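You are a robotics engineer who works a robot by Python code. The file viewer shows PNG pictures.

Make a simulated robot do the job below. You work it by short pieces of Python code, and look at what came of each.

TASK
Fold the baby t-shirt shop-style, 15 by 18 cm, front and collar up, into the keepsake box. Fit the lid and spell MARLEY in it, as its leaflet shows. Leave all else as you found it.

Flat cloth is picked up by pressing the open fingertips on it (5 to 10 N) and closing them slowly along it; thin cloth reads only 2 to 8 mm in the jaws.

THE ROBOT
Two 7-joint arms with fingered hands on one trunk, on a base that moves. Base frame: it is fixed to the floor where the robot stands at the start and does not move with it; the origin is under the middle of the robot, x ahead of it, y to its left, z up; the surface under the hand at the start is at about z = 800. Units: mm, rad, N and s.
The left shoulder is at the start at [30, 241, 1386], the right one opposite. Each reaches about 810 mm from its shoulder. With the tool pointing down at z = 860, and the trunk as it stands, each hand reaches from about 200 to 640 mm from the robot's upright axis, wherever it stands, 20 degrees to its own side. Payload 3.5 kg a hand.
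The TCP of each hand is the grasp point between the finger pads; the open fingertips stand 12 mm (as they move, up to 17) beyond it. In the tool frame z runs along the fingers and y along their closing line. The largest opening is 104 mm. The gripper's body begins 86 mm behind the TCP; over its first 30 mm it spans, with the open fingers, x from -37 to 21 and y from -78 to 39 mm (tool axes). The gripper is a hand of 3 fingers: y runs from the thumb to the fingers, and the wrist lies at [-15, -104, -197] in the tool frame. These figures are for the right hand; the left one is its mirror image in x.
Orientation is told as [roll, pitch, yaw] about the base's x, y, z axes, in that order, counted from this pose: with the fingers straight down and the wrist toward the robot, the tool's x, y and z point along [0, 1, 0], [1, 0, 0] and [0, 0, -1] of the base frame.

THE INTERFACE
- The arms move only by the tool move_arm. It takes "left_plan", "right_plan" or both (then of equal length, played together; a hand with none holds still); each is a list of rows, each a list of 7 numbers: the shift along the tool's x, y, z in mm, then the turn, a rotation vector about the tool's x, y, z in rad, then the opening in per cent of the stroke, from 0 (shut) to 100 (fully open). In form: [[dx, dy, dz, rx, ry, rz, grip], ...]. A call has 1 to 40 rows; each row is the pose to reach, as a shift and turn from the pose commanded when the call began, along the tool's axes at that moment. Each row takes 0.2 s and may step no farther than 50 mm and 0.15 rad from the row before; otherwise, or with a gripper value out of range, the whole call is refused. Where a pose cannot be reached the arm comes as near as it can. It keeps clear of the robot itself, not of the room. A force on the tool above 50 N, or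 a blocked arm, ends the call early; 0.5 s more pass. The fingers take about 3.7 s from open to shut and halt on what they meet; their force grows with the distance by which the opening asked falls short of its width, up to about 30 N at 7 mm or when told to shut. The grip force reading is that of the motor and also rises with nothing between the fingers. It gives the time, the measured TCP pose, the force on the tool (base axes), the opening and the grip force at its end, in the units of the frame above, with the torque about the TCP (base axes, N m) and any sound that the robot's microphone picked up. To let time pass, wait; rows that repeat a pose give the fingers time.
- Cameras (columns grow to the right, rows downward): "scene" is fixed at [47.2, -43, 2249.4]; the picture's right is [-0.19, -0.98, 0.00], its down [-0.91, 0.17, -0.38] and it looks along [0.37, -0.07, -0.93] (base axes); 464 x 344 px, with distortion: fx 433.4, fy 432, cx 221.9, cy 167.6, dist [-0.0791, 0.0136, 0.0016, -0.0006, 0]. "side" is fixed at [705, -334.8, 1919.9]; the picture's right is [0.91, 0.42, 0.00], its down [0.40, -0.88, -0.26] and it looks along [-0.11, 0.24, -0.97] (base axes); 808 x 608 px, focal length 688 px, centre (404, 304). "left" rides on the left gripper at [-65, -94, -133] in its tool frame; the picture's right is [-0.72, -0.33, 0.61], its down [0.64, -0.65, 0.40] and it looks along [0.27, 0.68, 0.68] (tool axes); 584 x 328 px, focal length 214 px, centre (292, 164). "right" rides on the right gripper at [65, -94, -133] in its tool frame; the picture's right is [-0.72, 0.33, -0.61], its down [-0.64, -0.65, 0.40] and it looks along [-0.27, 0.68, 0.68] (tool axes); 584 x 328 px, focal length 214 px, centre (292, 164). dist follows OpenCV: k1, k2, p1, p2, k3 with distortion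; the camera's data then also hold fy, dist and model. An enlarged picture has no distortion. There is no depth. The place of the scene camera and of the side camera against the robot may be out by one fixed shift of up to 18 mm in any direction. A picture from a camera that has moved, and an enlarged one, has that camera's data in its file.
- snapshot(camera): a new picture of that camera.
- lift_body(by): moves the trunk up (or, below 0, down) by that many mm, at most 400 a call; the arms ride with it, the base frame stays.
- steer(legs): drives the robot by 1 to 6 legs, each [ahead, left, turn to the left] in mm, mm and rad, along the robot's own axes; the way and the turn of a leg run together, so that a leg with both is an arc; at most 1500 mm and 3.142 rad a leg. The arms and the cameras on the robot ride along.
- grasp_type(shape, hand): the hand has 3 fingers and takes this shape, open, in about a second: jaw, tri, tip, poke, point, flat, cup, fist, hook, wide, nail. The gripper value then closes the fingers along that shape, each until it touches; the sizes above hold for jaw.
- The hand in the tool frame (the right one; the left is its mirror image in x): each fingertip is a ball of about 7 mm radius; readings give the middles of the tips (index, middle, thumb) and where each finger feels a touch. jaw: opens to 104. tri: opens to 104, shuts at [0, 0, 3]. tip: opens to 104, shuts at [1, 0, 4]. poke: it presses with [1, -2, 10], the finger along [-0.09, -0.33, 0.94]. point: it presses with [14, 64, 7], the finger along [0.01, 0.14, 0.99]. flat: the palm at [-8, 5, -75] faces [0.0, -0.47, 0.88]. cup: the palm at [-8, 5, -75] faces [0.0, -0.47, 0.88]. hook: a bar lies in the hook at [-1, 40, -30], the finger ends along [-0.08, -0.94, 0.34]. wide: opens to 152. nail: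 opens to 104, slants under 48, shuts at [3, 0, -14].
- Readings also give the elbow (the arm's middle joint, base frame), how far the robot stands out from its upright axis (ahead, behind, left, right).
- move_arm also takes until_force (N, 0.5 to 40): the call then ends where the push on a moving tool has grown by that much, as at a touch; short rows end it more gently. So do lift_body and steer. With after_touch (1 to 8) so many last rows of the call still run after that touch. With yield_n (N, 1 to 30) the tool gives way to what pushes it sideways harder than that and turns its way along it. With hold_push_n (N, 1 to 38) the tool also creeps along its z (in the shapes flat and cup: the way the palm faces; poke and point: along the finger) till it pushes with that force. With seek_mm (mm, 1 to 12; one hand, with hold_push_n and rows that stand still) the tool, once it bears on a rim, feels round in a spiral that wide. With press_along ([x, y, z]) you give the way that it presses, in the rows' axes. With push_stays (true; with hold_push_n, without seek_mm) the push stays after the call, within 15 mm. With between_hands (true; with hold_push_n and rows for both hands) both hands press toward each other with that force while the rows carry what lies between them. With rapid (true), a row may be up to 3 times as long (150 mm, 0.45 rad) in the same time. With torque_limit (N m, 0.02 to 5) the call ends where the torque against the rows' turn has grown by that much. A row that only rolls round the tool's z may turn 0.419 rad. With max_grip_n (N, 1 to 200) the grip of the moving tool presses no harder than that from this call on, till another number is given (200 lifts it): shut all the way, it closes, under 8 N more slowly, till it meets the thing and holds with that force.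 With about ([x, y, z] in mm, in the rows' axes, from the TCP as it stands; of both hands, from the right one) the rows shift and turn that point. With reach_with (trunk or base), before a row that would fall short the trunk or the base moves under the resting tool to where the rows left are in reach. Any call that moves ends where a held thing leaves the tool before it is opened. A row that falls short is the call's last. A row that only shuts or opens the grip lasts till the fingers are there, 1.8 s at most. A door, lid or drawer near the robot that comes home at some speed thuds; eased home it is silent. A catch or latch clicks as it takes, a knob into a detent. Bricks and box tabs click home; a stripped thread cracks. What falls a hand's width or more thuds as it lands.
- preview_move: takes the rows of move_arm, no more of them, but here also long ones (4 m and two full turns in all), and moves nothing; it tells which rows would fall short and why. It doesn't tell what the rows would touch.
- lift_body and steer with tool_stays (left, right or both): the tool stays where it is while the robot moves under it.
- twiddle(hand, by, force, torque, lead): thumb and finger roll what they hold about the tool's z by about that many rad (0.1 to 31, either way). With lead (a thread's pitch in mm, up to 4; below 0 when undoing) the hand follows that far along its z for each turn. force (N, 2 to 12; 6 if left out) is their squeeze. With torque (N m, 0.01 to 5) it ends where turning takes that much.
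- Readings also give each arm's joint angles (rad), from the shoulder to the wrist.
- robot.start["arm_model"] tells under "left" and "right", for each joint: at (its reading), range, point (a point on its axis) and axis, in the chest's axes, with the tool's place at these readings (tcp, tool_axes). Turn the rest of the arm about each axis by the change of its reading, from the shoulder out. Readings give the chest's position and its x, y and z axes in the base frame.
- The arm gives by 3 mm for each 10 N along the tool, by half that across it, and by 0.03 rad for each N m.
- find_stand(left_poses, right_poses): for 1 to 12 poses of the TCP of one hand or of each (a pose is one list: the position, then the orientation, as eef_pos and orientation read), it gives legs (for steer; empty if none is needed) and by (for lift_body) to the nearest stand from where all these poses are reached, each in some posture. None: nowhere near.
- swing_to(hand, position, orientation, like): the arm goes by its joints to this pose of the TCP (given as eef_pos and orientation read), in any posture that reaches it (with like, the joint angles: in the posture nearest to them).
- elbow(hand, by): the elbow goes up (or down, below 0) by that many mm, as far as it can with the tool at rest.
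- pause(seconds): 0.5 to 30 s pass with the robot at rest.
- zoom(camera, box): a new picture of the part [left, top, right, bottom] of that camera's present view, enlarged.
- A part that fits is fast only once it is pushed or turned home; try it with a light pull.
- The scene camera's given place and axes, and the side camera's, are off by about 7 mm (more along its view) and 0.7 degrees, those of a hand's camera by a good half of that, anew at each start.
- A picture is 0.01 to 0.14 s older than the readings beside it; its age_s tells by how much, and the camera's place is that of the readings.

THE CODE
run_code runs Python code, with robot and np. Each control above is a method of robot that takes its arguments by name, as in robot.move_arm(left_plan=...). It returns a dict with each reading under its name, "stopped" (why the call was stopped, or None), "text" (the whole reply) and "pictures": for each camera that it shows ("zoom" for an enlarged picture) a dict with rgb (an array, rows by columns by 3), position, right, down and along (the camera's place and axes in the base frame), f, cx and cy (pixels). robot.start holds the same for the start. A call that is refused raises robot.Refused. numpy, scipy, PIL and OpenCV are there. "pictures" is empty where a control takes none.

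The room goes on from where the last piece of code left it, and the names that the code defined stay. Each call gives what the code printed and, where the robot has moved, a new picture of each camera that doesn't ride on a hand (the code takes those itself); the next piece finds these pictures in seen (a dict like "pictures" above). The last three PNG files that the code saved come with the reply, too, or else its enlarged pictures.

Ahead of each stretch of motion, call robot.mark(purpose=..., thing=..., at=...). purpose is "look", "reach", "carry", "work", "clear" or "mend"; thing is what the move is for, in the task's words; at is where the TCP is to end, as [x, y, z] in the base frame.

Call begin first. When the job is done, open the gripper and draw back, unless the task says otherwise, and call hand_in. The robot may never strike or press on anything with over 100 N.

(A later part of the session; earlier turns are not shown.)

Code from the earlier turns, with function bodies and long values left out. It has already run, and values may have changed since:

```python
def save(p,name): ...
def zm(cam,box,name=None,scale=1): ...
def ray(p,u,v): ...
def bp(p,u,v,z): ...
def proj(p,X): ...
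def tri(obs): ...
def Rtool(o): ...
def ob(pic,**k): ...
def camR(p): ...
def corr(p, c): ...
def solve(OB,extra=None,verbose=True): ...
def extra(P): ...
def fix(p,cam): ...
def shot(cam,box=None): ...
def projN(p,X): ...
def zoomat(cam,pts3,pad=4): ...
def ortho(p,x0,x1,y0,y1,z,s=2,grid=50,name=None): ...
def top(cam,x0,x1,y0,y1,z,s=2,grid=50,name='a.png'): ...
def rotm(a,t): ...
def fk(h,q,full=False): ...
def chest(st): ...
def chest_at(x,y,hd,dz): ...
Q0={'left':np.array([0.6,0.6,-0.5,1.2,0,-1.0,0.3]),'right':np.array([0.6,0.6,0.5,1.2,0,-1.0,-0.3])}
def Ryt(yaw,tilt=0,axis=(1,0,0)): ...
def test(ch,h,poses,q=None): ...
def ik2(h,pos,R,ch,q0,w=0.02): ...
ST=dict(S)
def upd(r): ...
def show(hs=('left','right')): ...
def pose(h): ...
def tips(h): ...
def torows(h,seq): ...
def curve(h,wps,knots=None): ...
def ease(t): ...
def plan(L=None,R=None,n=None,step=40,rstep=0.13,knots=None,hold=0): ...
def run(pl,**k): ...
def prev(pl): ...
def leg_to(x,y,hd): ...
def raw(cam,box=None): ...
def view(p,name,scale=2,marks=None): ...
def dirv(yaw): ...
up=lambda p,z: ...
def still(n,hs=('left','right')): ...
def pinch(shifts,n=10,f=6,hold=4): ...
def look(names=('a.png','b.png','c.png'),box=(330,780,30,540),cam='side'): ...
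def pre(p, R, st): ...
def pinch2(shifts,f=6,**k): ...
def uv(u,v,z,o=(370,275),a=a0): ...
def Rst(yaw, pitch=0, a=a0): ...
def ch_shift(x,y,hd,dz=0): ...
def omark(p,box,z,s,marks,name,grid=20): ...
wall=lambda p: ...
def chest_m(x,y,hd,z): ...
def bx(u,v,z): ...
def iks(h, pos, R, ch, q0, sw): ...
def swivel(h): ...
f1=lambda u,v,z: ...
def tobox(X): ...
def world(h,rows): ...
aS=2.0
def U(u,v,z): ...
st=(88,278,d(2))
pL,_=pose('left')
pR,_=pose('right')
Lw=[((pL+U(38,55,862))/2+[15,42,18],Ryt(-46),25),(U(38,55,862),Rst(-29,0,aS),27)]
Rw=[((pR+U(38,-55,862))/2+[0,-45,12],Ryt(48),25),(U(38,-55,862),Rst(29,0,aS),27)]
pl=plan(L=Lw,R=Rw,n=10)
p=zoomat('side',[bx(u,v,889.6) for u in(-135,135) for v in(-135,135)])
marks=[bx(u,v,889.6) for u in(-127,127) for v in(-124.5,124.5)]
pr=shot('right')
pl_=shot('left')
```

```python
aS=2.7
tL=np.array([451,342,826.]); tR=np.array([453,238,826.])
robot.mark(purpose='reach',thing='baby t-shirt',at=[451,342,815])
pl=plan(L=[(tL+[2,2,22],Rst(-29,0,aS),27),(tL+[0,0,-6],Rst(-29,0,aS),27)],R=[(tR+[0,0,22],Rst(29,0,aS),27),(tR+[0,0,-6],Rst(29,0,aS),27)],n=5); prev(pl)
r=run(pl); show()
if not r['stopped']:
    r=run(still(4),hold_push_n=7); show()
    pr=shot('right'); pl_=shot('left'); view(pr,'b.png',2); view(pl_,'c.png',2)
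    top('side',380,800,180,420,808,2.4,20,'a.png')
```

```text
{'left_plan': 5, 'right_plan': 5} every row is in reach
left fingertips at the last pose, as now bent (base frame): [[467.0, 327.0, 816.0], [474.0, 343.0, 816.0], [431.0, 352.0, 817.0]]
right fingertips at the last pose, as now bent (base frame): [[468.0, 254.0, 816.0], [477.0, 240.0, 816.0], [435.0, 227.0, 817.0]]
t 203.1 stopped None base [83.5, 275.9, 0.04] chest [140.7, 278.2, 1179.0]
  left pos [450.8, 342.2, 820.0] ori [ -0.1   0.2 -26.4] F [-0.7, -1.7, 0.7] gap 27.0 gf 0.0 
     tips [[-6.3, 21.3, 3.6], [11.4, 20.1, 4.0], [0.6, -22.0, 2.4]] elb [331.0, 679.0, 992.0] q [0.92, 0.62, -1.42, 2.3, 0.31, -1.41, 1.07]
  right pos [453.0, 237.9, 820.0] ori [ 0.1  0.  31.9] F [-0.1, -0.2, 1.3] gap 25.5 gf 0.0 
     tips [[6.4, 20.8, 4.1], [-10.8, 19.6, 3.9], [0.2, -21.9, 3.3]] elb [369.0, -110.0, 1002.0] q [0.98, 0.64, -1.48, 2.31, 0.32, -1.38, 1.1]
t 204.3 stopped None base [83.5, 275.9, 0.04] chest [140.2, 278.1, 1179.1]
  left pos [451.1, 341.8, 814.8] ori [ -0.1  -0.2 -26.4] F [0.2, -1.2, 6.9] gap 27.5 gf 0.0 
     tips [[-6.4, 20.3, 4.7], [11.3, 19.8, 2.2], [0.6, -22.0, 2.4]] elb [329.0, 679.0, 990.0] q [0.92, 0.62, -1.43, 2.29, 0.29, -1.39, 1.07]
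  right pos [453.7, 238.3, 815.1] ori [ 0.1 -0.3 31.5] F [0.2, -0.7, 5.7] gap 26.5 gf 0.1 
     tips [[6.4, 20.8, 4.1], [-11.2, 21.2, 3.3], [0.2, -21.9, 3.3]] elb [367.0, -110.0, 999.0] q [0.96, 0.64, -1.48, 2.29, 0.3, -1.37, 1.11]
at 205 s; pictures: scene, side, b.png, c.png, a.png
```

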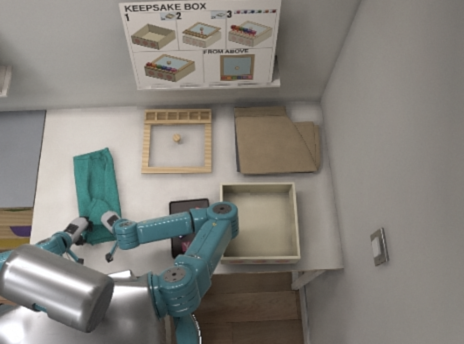

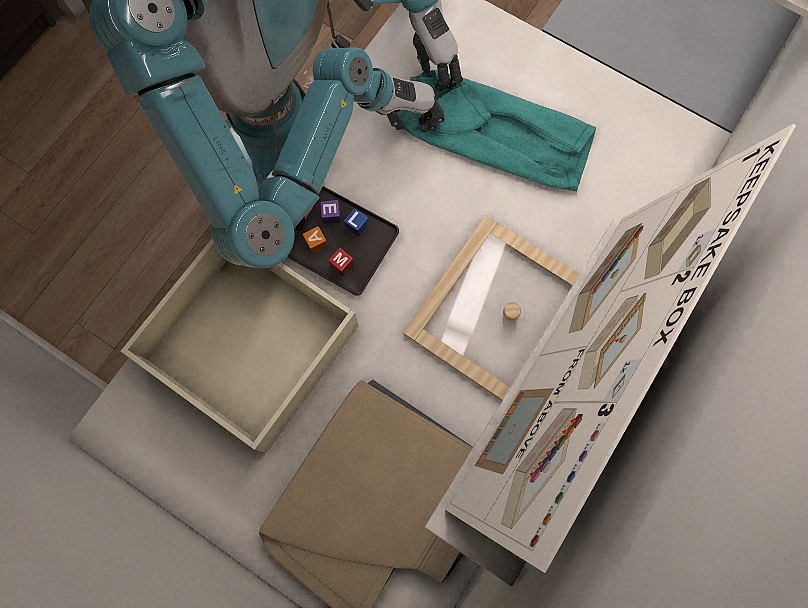

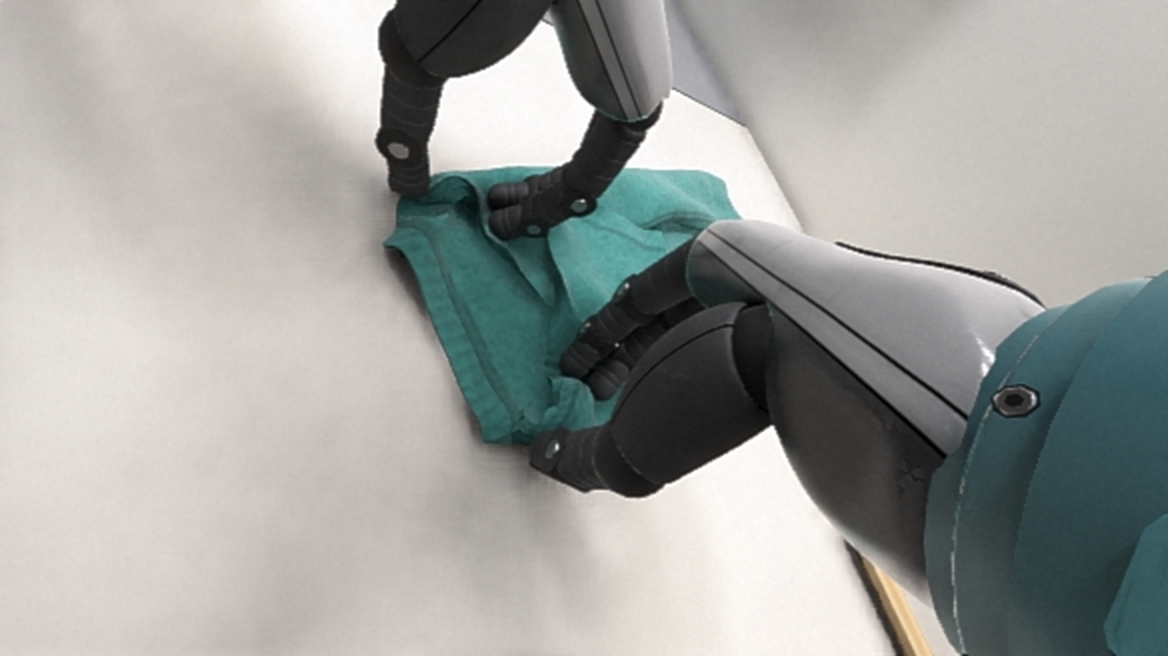

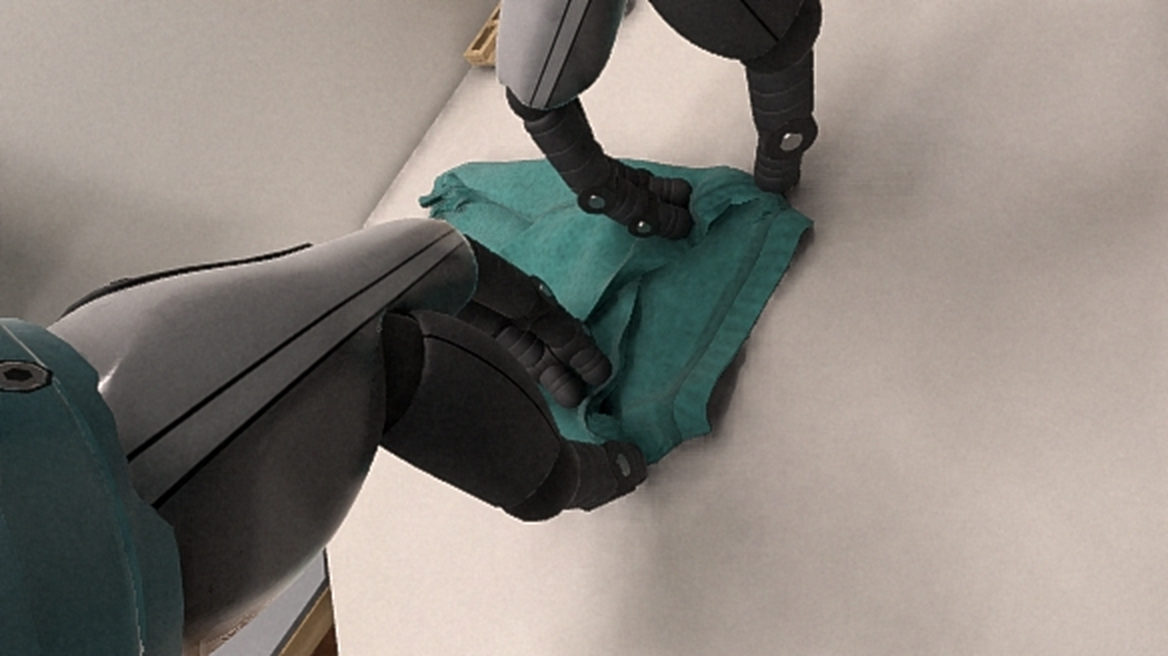

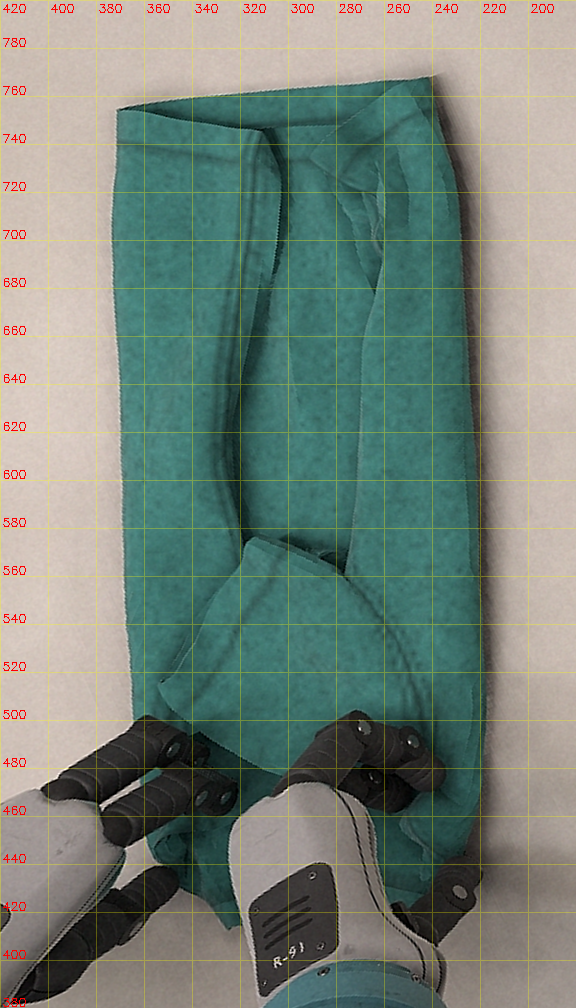

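```python
r=pinch2({'left':11,'right':11},f=7); show()
pL,_=pose('left'); pR,_=pose('right')
c0=(pL+pR)/2; half=(pL-pR)/2; print(c0,half)
def both(c,pitch,g=0,hf=None,yaw=29):
    hf=half if hf is None else hf
    return (np.array(c)+hf,Rst(-yaw,pitch,aS),g),(np.array(c)-hf,Rst(yaw,pitch,aS),g)
W=[both([486,291.5,878],2),both([542,294,922],6),both([608,297,934],10),both([672,300,905],14),both([712,302,850],17)]
pl=plan(L=[w[0] for w in W],R=[w[1] for w in W],n=15); prev(pl)
pr=shot('right'); pl_=shot('left'); view(pr,'b.png',2); view(pl_,'c.png',2)
```

```text
t 207.1 stopped None base [83.5, 275.9, 0.04] chest [139.9, 278.1, 1179.0]
  left pos [460.2, 337.0, 813.7] ori [ -0.1  -0.1 -26.4] F [-0.3, -1.1, 7.4] gap 6.0 gf 29.8 
     tips [[-5.7, 6.5, 2.8], [11.5, 9.9, 3.1], [2.7, -1.8, -0.3]] elb [333.0, 674.0, 990.0] q [0.92, 0.6, -1.42, 2.25, 0.3, -1.38, 1.06]
  right pos [462.8, 244.3, 813.5] ori [ 0.1 -0.4 31.5] F [-0.1, -1.1, 8.1] gap 3.2 gf 29.8 
     tips [[8.3, 7.6, 2.7], [-11.6, 8.5, 2.5], [-2.2, -2.9, 0.1]] elb [371.0, -104.0, 999.0] q [0.97, 0.61, -1.47, 2.25, 0.31, -1.36, 1.1]
[461.5 290.6 813.6] [-1.3 46.3  0.1]
{'left_plan': 15, 'right_plan': 15} every row is in reach
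left fingertips at the last pose, as now bent (base frame): [[713.0, 340.0, 841.0], [723.0, 355.0, 838.0], [711.0, 352.0, 846.0]]
right fingertips at the last pose, as now bent (base frame): [[714.0, 266.0, 841.0], [725.0, 250.0, 838.0], [713.0, 253.0, 844.0]]
at 207 s; pictures: scene, side, b.png, c.png
```

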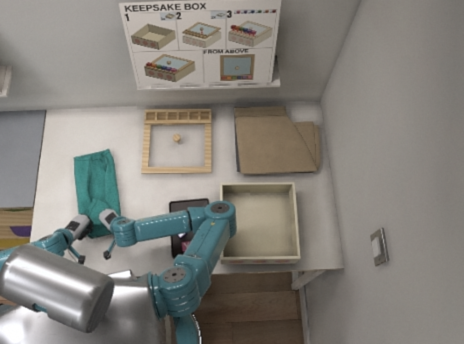

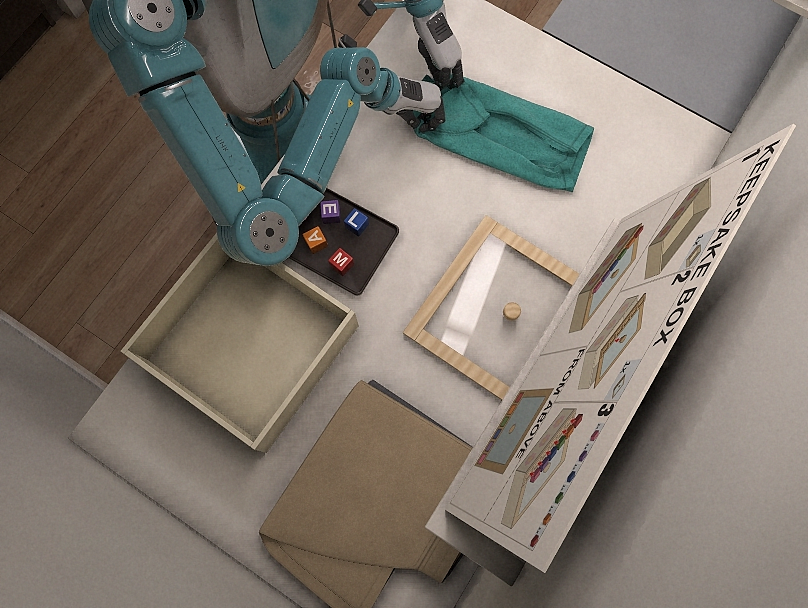

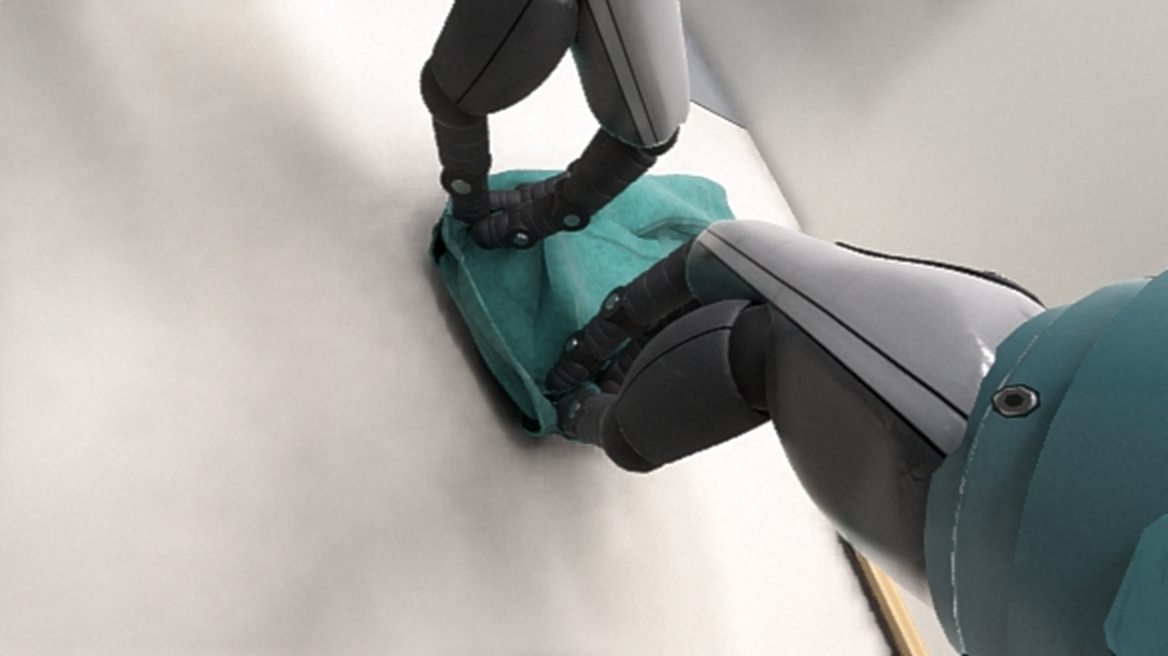

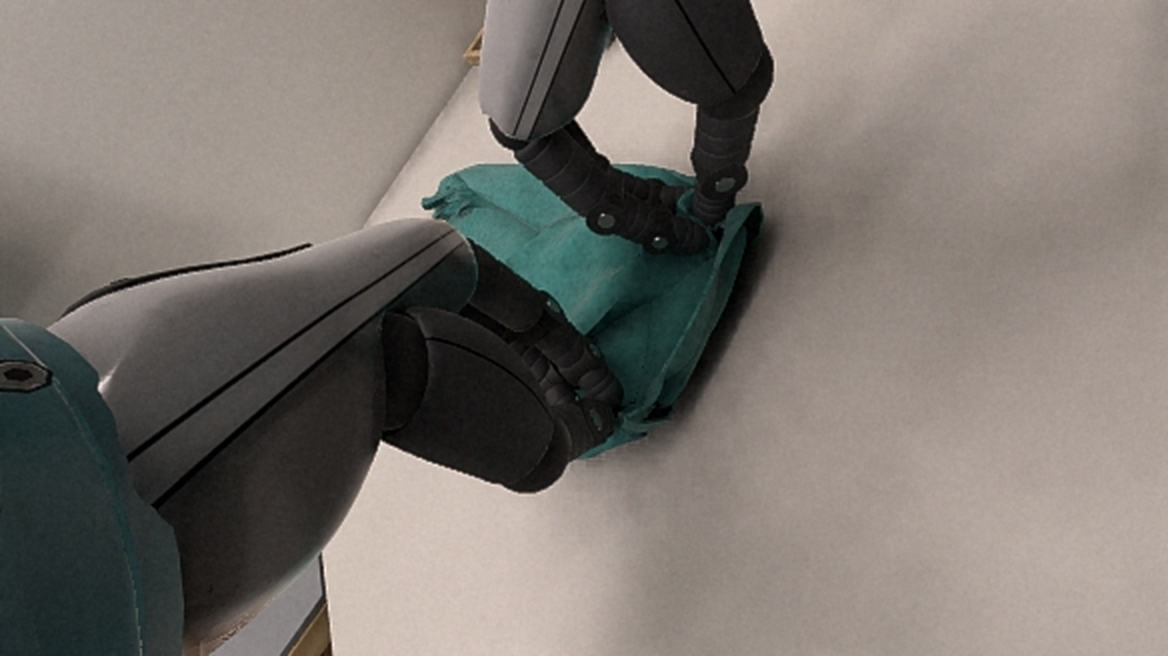

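```python
W=[both([484,291.5,878],2),both([538,294,922],6),both([603,297,934],10),both([667,300,905],14),both([706,301,850],17)]
pl=plan(L=[w[0] for w in W],R=[w[1] for w in W],n=15)
robot.mark(purpose='work',thing='baby t-shirt',at=[706,301,845])
r=run(pl); show()
pr=shot('right'); pl_=shot('left'); view(pr,'b.png',2); view(pl_,'c.png',2)
top('side',520,800,180,420,810,3,20,'a.png');
```

```text
t 210.6 stopped None base [83.5, 275.9, 0.04] chest [140.6, 278.3, 1179.5]
  left pos [705.0, 347.3, 845.2] ori [ -8.4  15.1 -27.2] F [-1.7, -2.4, 0.9] gap 2.8 gf 30.8 
     tips [[-7.0, 5.6, 3.4], [10.4, 10.0, 3.3], [1.5, -1.6, -0.4]] elb [434.0, 541.0, 1070.0] q [1.32, 0.12, -1.11, 0.84, 1.09, -1.19, 0.15]
  right pos [707.4, 255.2, 844.3] ori [ 8.3 15.2 33. ] F [-0.9, -0.9, 2.8] gap 1.8 gf 29.5 
     tips [[6.9, 5.9, 3.5], [-13.0, 8.4, 3.0], [-3.4, -1.8, 0.0]] elb [455.0, 38.0, 1074.0] q [1.34, 0.13, -1.16, 0.83, 1.14, -1.17, 0.14]
at 211 s; pictures: scene, side, b.png, c.png, a.png
```

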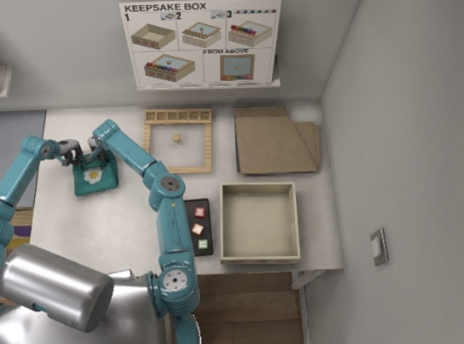

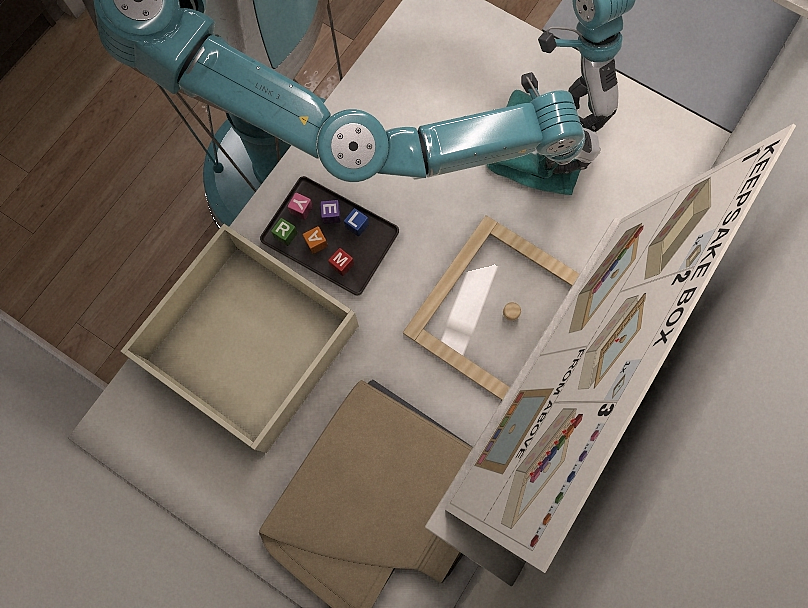

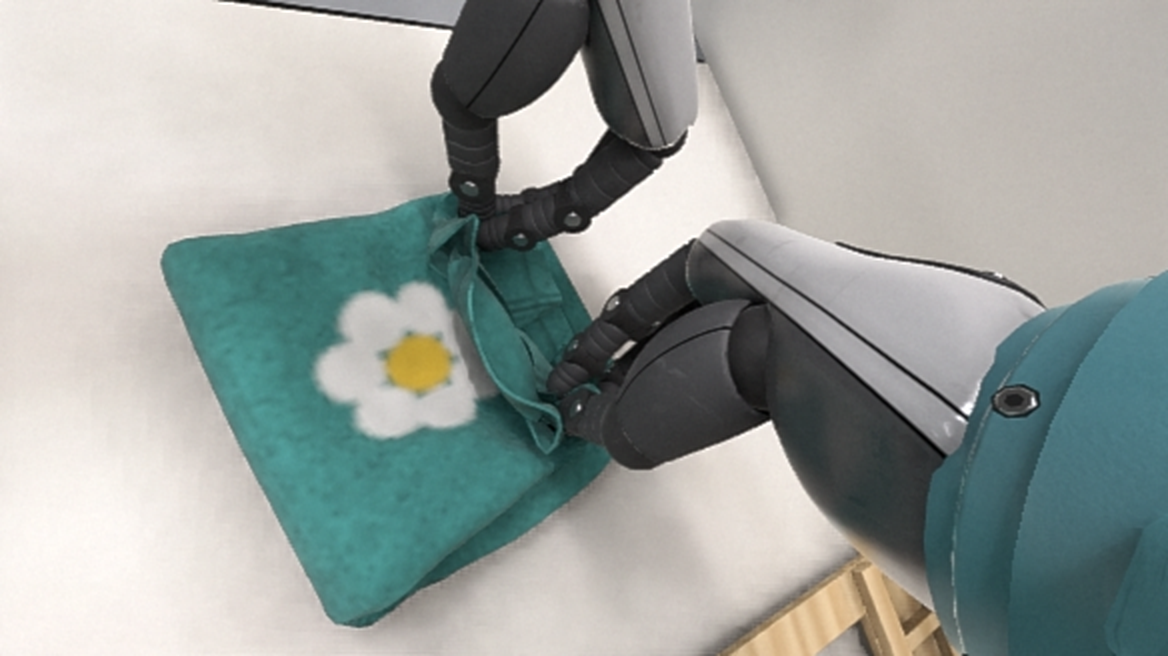

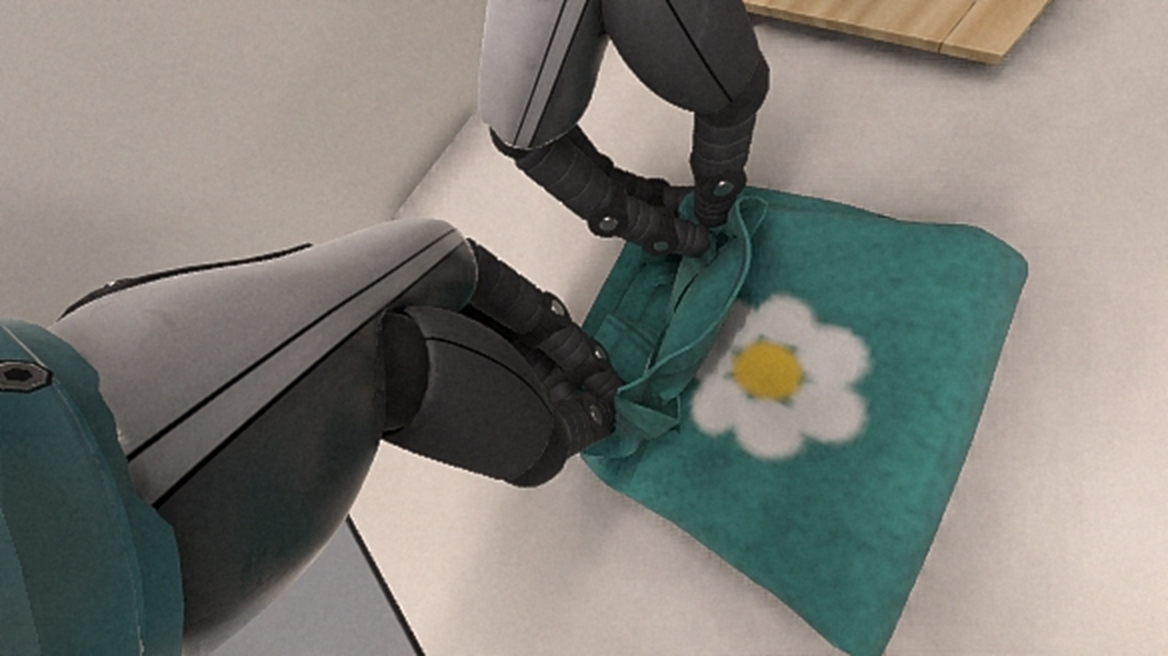

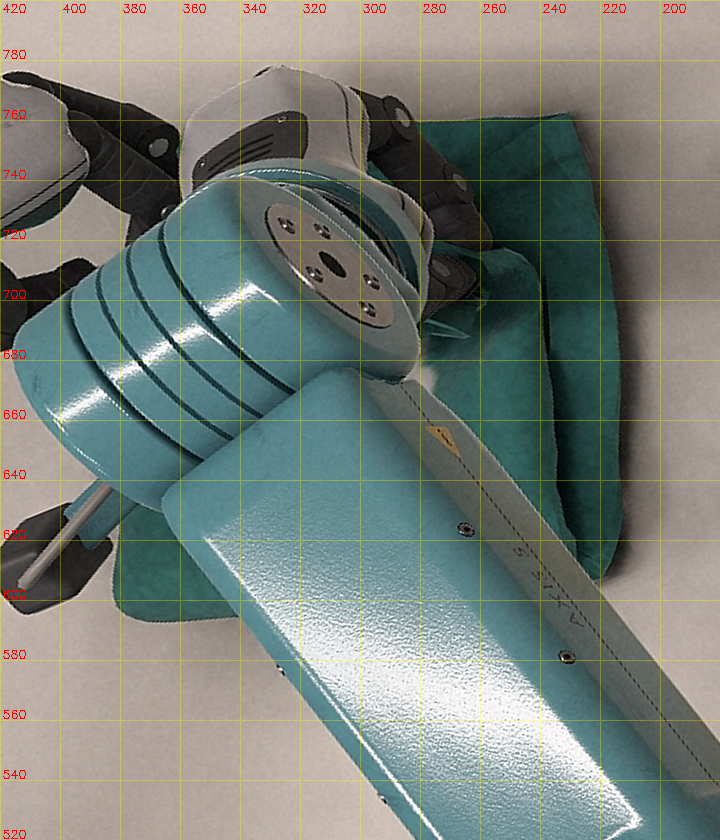

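```python
ortho(pr,560,800,180,420,815,3,20,'b.png'); ortho(pl_,560,800,180,420,815,3,20,'c.png')
top('scene',560,800,180,420,815,3,20,'a.png')
print('fold corner R',tri([(pr,335/2,620/2),(pl_,1026/2,262/2)]))
print('daisy',tri([(pr,420/2,363/2),(pl_,768/2,371/2)]))
print('collar tip R',tri([(pr,546/2,453/2),(pl_,766/2,201/2)]))
print('collar tip L',tri([(pr,476/2,215/2),(pl_,618/2,392/2)]))
```

```text
fold corner R (array([607.1, 226.4, 822.7]), [0.40954396740582455, 0.40954396740590415])
daisy (array([662.5, 298.5, 822.3]), [0.4054819003350129, 0.4054819003352059])
collar tip R (array([688.7, 243.8, 847. ]), [0.3564710321833531, 0.3564710321833573])
collar tip L (array([694.5, 335.1, 867.1]), [0.3093472906269828, 0.3093472906270997])
at 211 s; pictures: b.png, c.png, a.png
```

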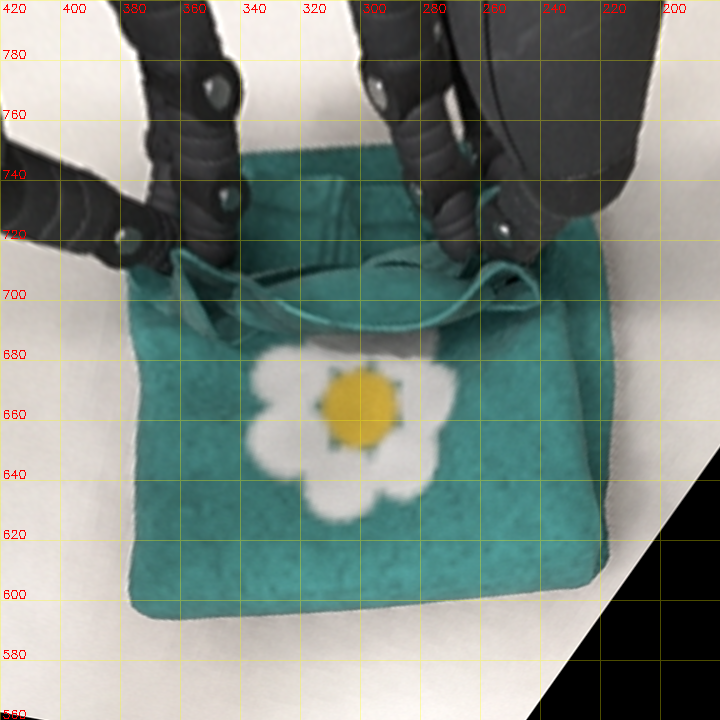

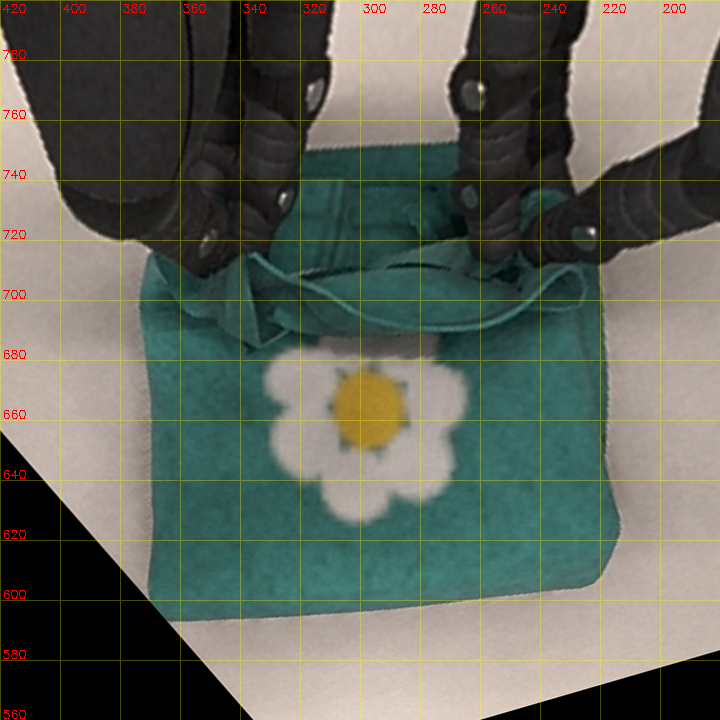

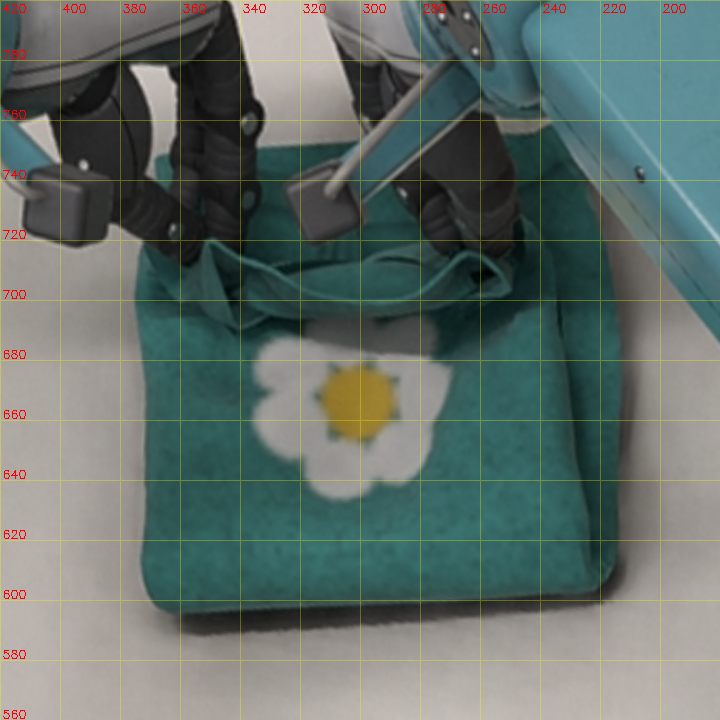

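```python
h2=np.array([-2.5,47,0.]); h3=np.array([-2.5,49,0.])
W=[both([711,296,834],13,0),both([719,296,830],5,20,h2),both([742,297,826.5],-3,22,h3),both([772,298,826.5],-5,22,h3),both([776,298,858],-2,27,np.array([-2.5,53,0.]))]
pl=plan(L=[w[0] for w in W],R=[w[1] for w in W],n=15)
print([round(r_[6],1) for r_ in pl['left_plan']])
for k in pl:
    for r_ in pl[k]:
        if r_[6]<12.5: r_[6]=0
prev(pl)
robot.mark(purpose='work',thing='baby t-shirt',at=[776,298,858])
r=run(pl); show()
pr=shot('right'); pl_=shot('left'); view(pr,'b.png',2); view(pl_,'c.png',2)
top('scene',560,820,180,420,815,3,20,'a.png');
```

```text
[0.0, 0.0, 0.1, 4.9, 14.4, 20.1, 21.3, 21.9, 22.0, 22.0, 22.0, 22.9, 24.5, 25.9, 27.0]
{'left_plan': 15, 'right_plan': 15} every row is in reach
left fingertips at the last pose, as now bent (base frame): [[775.0, 343.0, 855.0], [787.0, 356.0, 854.0], [773.0, 354.0, 858.0]]
right fingertips at the last pose, as now bent (base frame): [[781.0, 254.0, 855.0], [792.0, 237.0, 855.0], [778.0, 241.0, 858.0]]
t 214.4 stopped None base [83.5, 275.9, 0.04] chest [140.6, 278.2, 1179.2]
  left pos [773.2, 351.8, 858.1] ori [  0.9  -1.8 -26.5] F [-0.2, -1.8, 0.2] gap 28.2 gf 0.1 
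     tips [[-5.9, 20.3, 4.4], [11.2, 21.2, 4.2], [0.1, -22.1, 3.8]] elb [434.0, 544.0, 1070.0] q [1.32, 0.13, -1.15, 0.83, 0.93, -0.89, 0.16]
  right pos [777.9, 244.5, 857.7] ori [-1.1 -1.7 31.7] F [-0.2, -0.3, -0.4] gap 26.5 gf 0.0 
     tips [[6.4, 20.9, 3.8], [-10.6, 21.2, 4.0], [-0.8, -22.4, 3.5]] elb [455.0, 27.0, 1074.0] q [1.34, 0.17, -1.2, 0.85, 0.98, -0.87, 0.14]
at 214 s; pictures: scene, side, b.png, c.png, a.png
```

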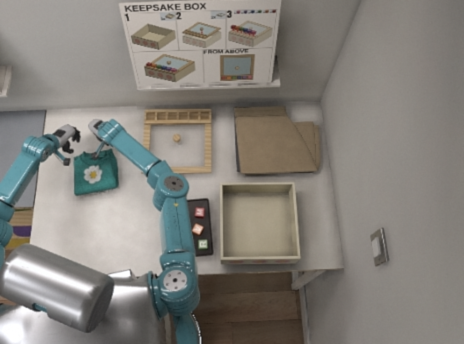

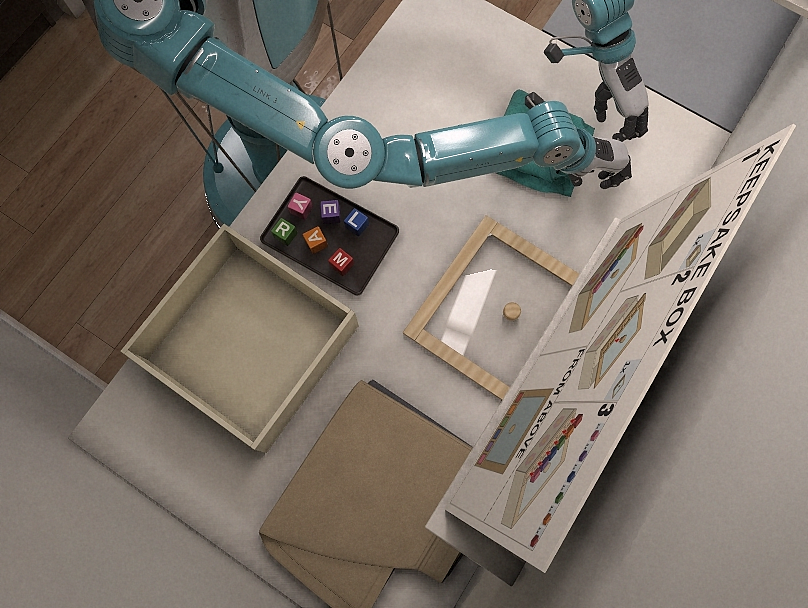

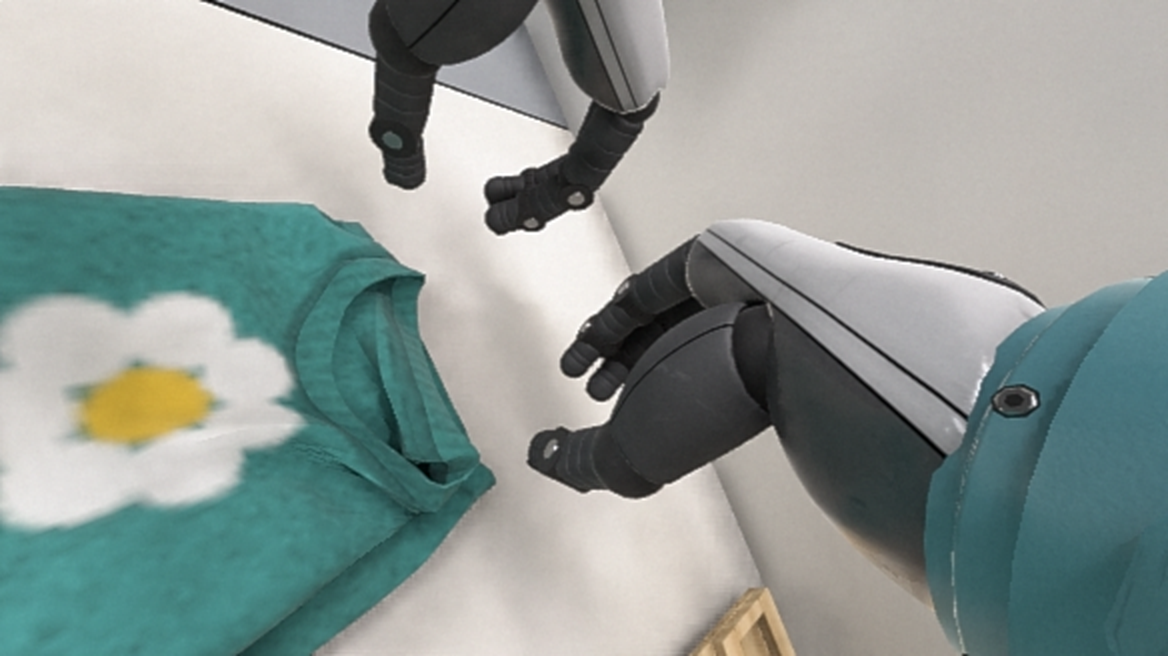

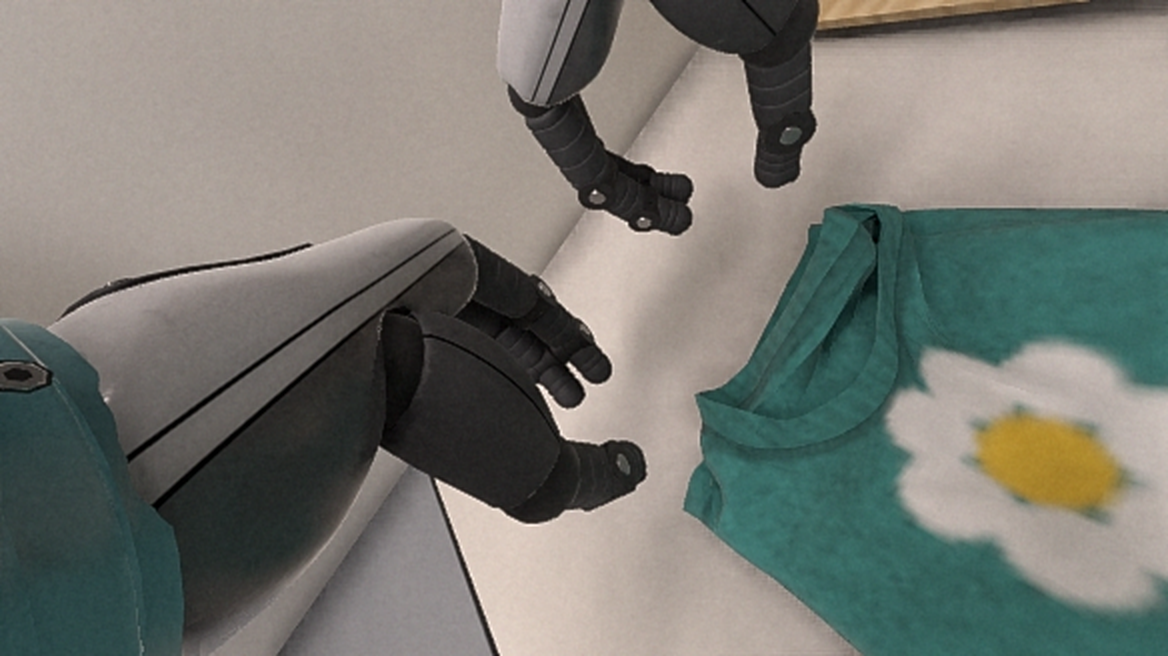

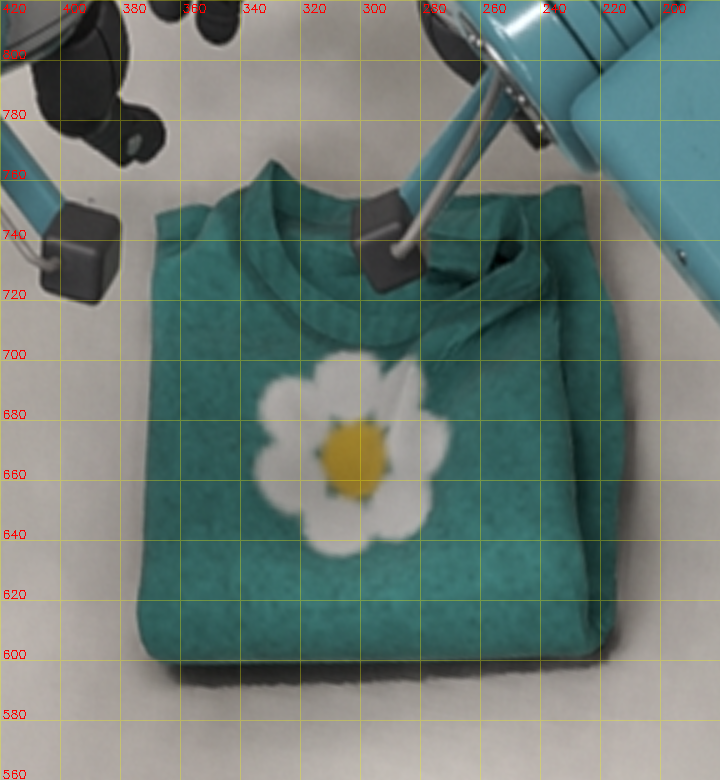

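```python
ortho(pr,620,800,190,400,812,4,20,'b.png'); ortho(pl_,620,800,190,400,812,4,20,'c.png')
top('side',560,800,180,420,812,3.5,20,'a.png')
print('collar tip L',tri([(pr,423/2,277/2),(pl_,697/2,394/2)]))
print('hem corner L',tri([(pr,360/2,225/2),(pl_,685/2,510/2)]))
print('daisy',tri([(pr,146/2,405/2),(pl_,1048/2,462/2)]))
print('collar R',tri([(pr,478/2,458/2),(pl_,828/2,209/2)]))
print('collar low',tri([(pr,440/2,510/2),(pl_,895/2,207/2)]))
print('hem R',bp(pr,495/2,483/2,806))
```

```text
collar tip L (array([758.1, 324.5, 828.8]), [0.5956597116556587, 0.5956597116557754])
hem corner L (array([755.2, 370.9, 799.2]), [0.5421588166747007, 0.5421588166747867])
daisy (array([663.4, 298.8, 823.8]), [0.09792926736525079, 0.09792926736551973])
collar R (array([738. , 243.5, 844.3]), [0.47594656559107773, 0.4759465655912699])
collar low (array([722.4, 233.4, 833.5]), [0.015165805185486322, 0.01516580518551941])
hem R [761.9 228.6 806. ]
at 214 s; pictures: b.png, c.png, a.png
```

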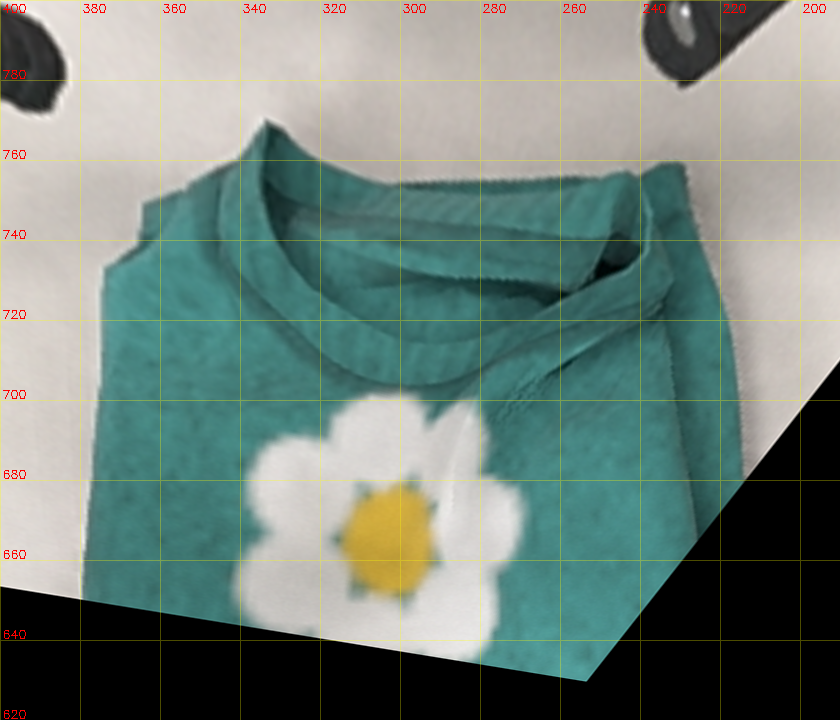

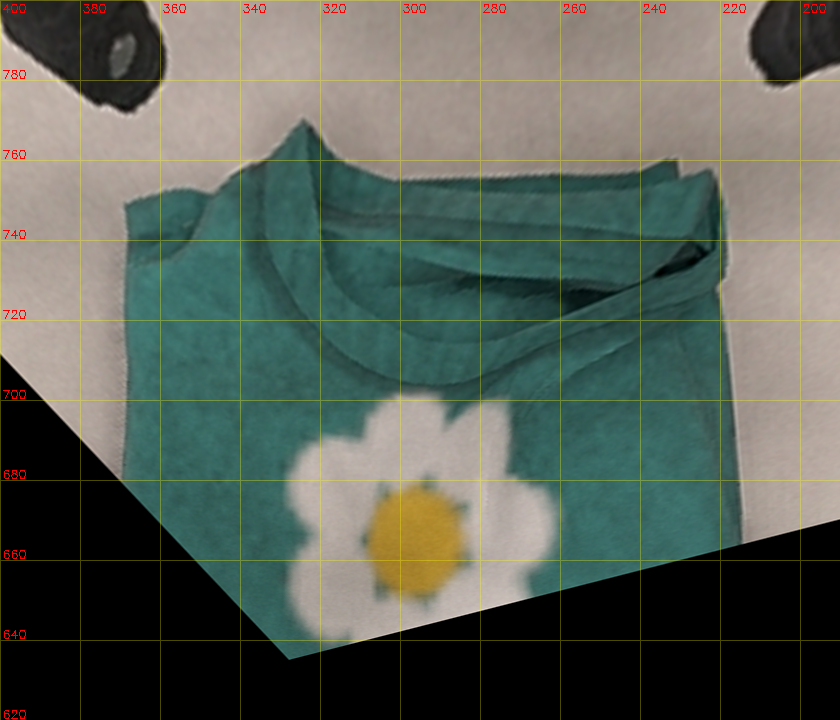

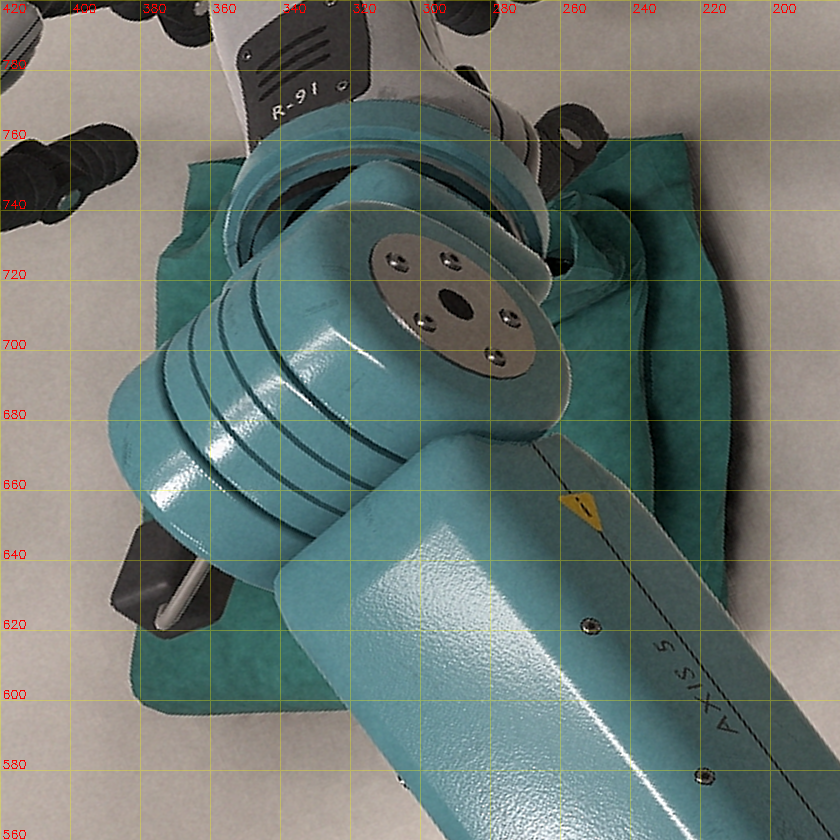

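```python
tL=np.array([723,345,821.]); tR=np.array([731,249,826.])
robot.mark(purpose='mend',thing='baby t-shirt',at=[723,345,817])
pl=plan(L=[(tL+[6,1,32],Rst(-29,0,aS),24),(tL,Rst(-29,0,aS),24)],R=[(tR+[4,0,33],Rst(29,0,aS),27),(tR,Rst(29,0,aS),27)],n=6); prev(pl)
r=run(pl); show()
pr=shot('right'); pl_=shot('left'); view(pr,'b.png',2); view(pl_,'c.png',2)
```

```text
{'left_plan': 6, 'right_plan': 6} every row is in reach
left fingertips at the last pose, as now bent (base frame): [[739.0, 330.0, 817.0], [747.0, 345.0, 817.0], [703.0, 354.0, 818.0]]
right fingertips at the last pose, as now bent (base frame): [[746.0, 265.0, 822.0], [755.0, 251.0, 822.0], [713.0, 237.0, 823.0]]
t 216.1 stopped None base [83.5, 275.9, 0.04] chest [140.4, 278.2, 1179.6]
  left pos [722.6, 344.4, 820.9] ori [ -0.1   0.  -26.5] F [0.7, -0.5, 2.4] gap 26.5 gf 0.1 
     tips [[-6.2, 19.4, 3.6], [11.7, 19.9, 4.0], [0.1, -20.0, 2.5]] elb [416.0, 576.0, 1041.0] q [1.22, 0.24, -1.22, 1.11, 0.83, -0.92, 0.36]
  right pos [731.4, 249.2, 826.6] ori [ 0.3 -0.1 31.6] F [0.4, -0.1, 0.6] gap 26.5 gf 0.1 
     tips [[6.4, 20.9, 3.8], [-10.6, 21.2, 4.0], [-0.8, -22.4, 3.5]] elb [442.0, -4.0, 1050.0] q [1.25, 0.27, -1.25, 1.1, 0.89, -0.9, 0.34]
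at 216 s; pictures: scene, side, b.png, c.png
```

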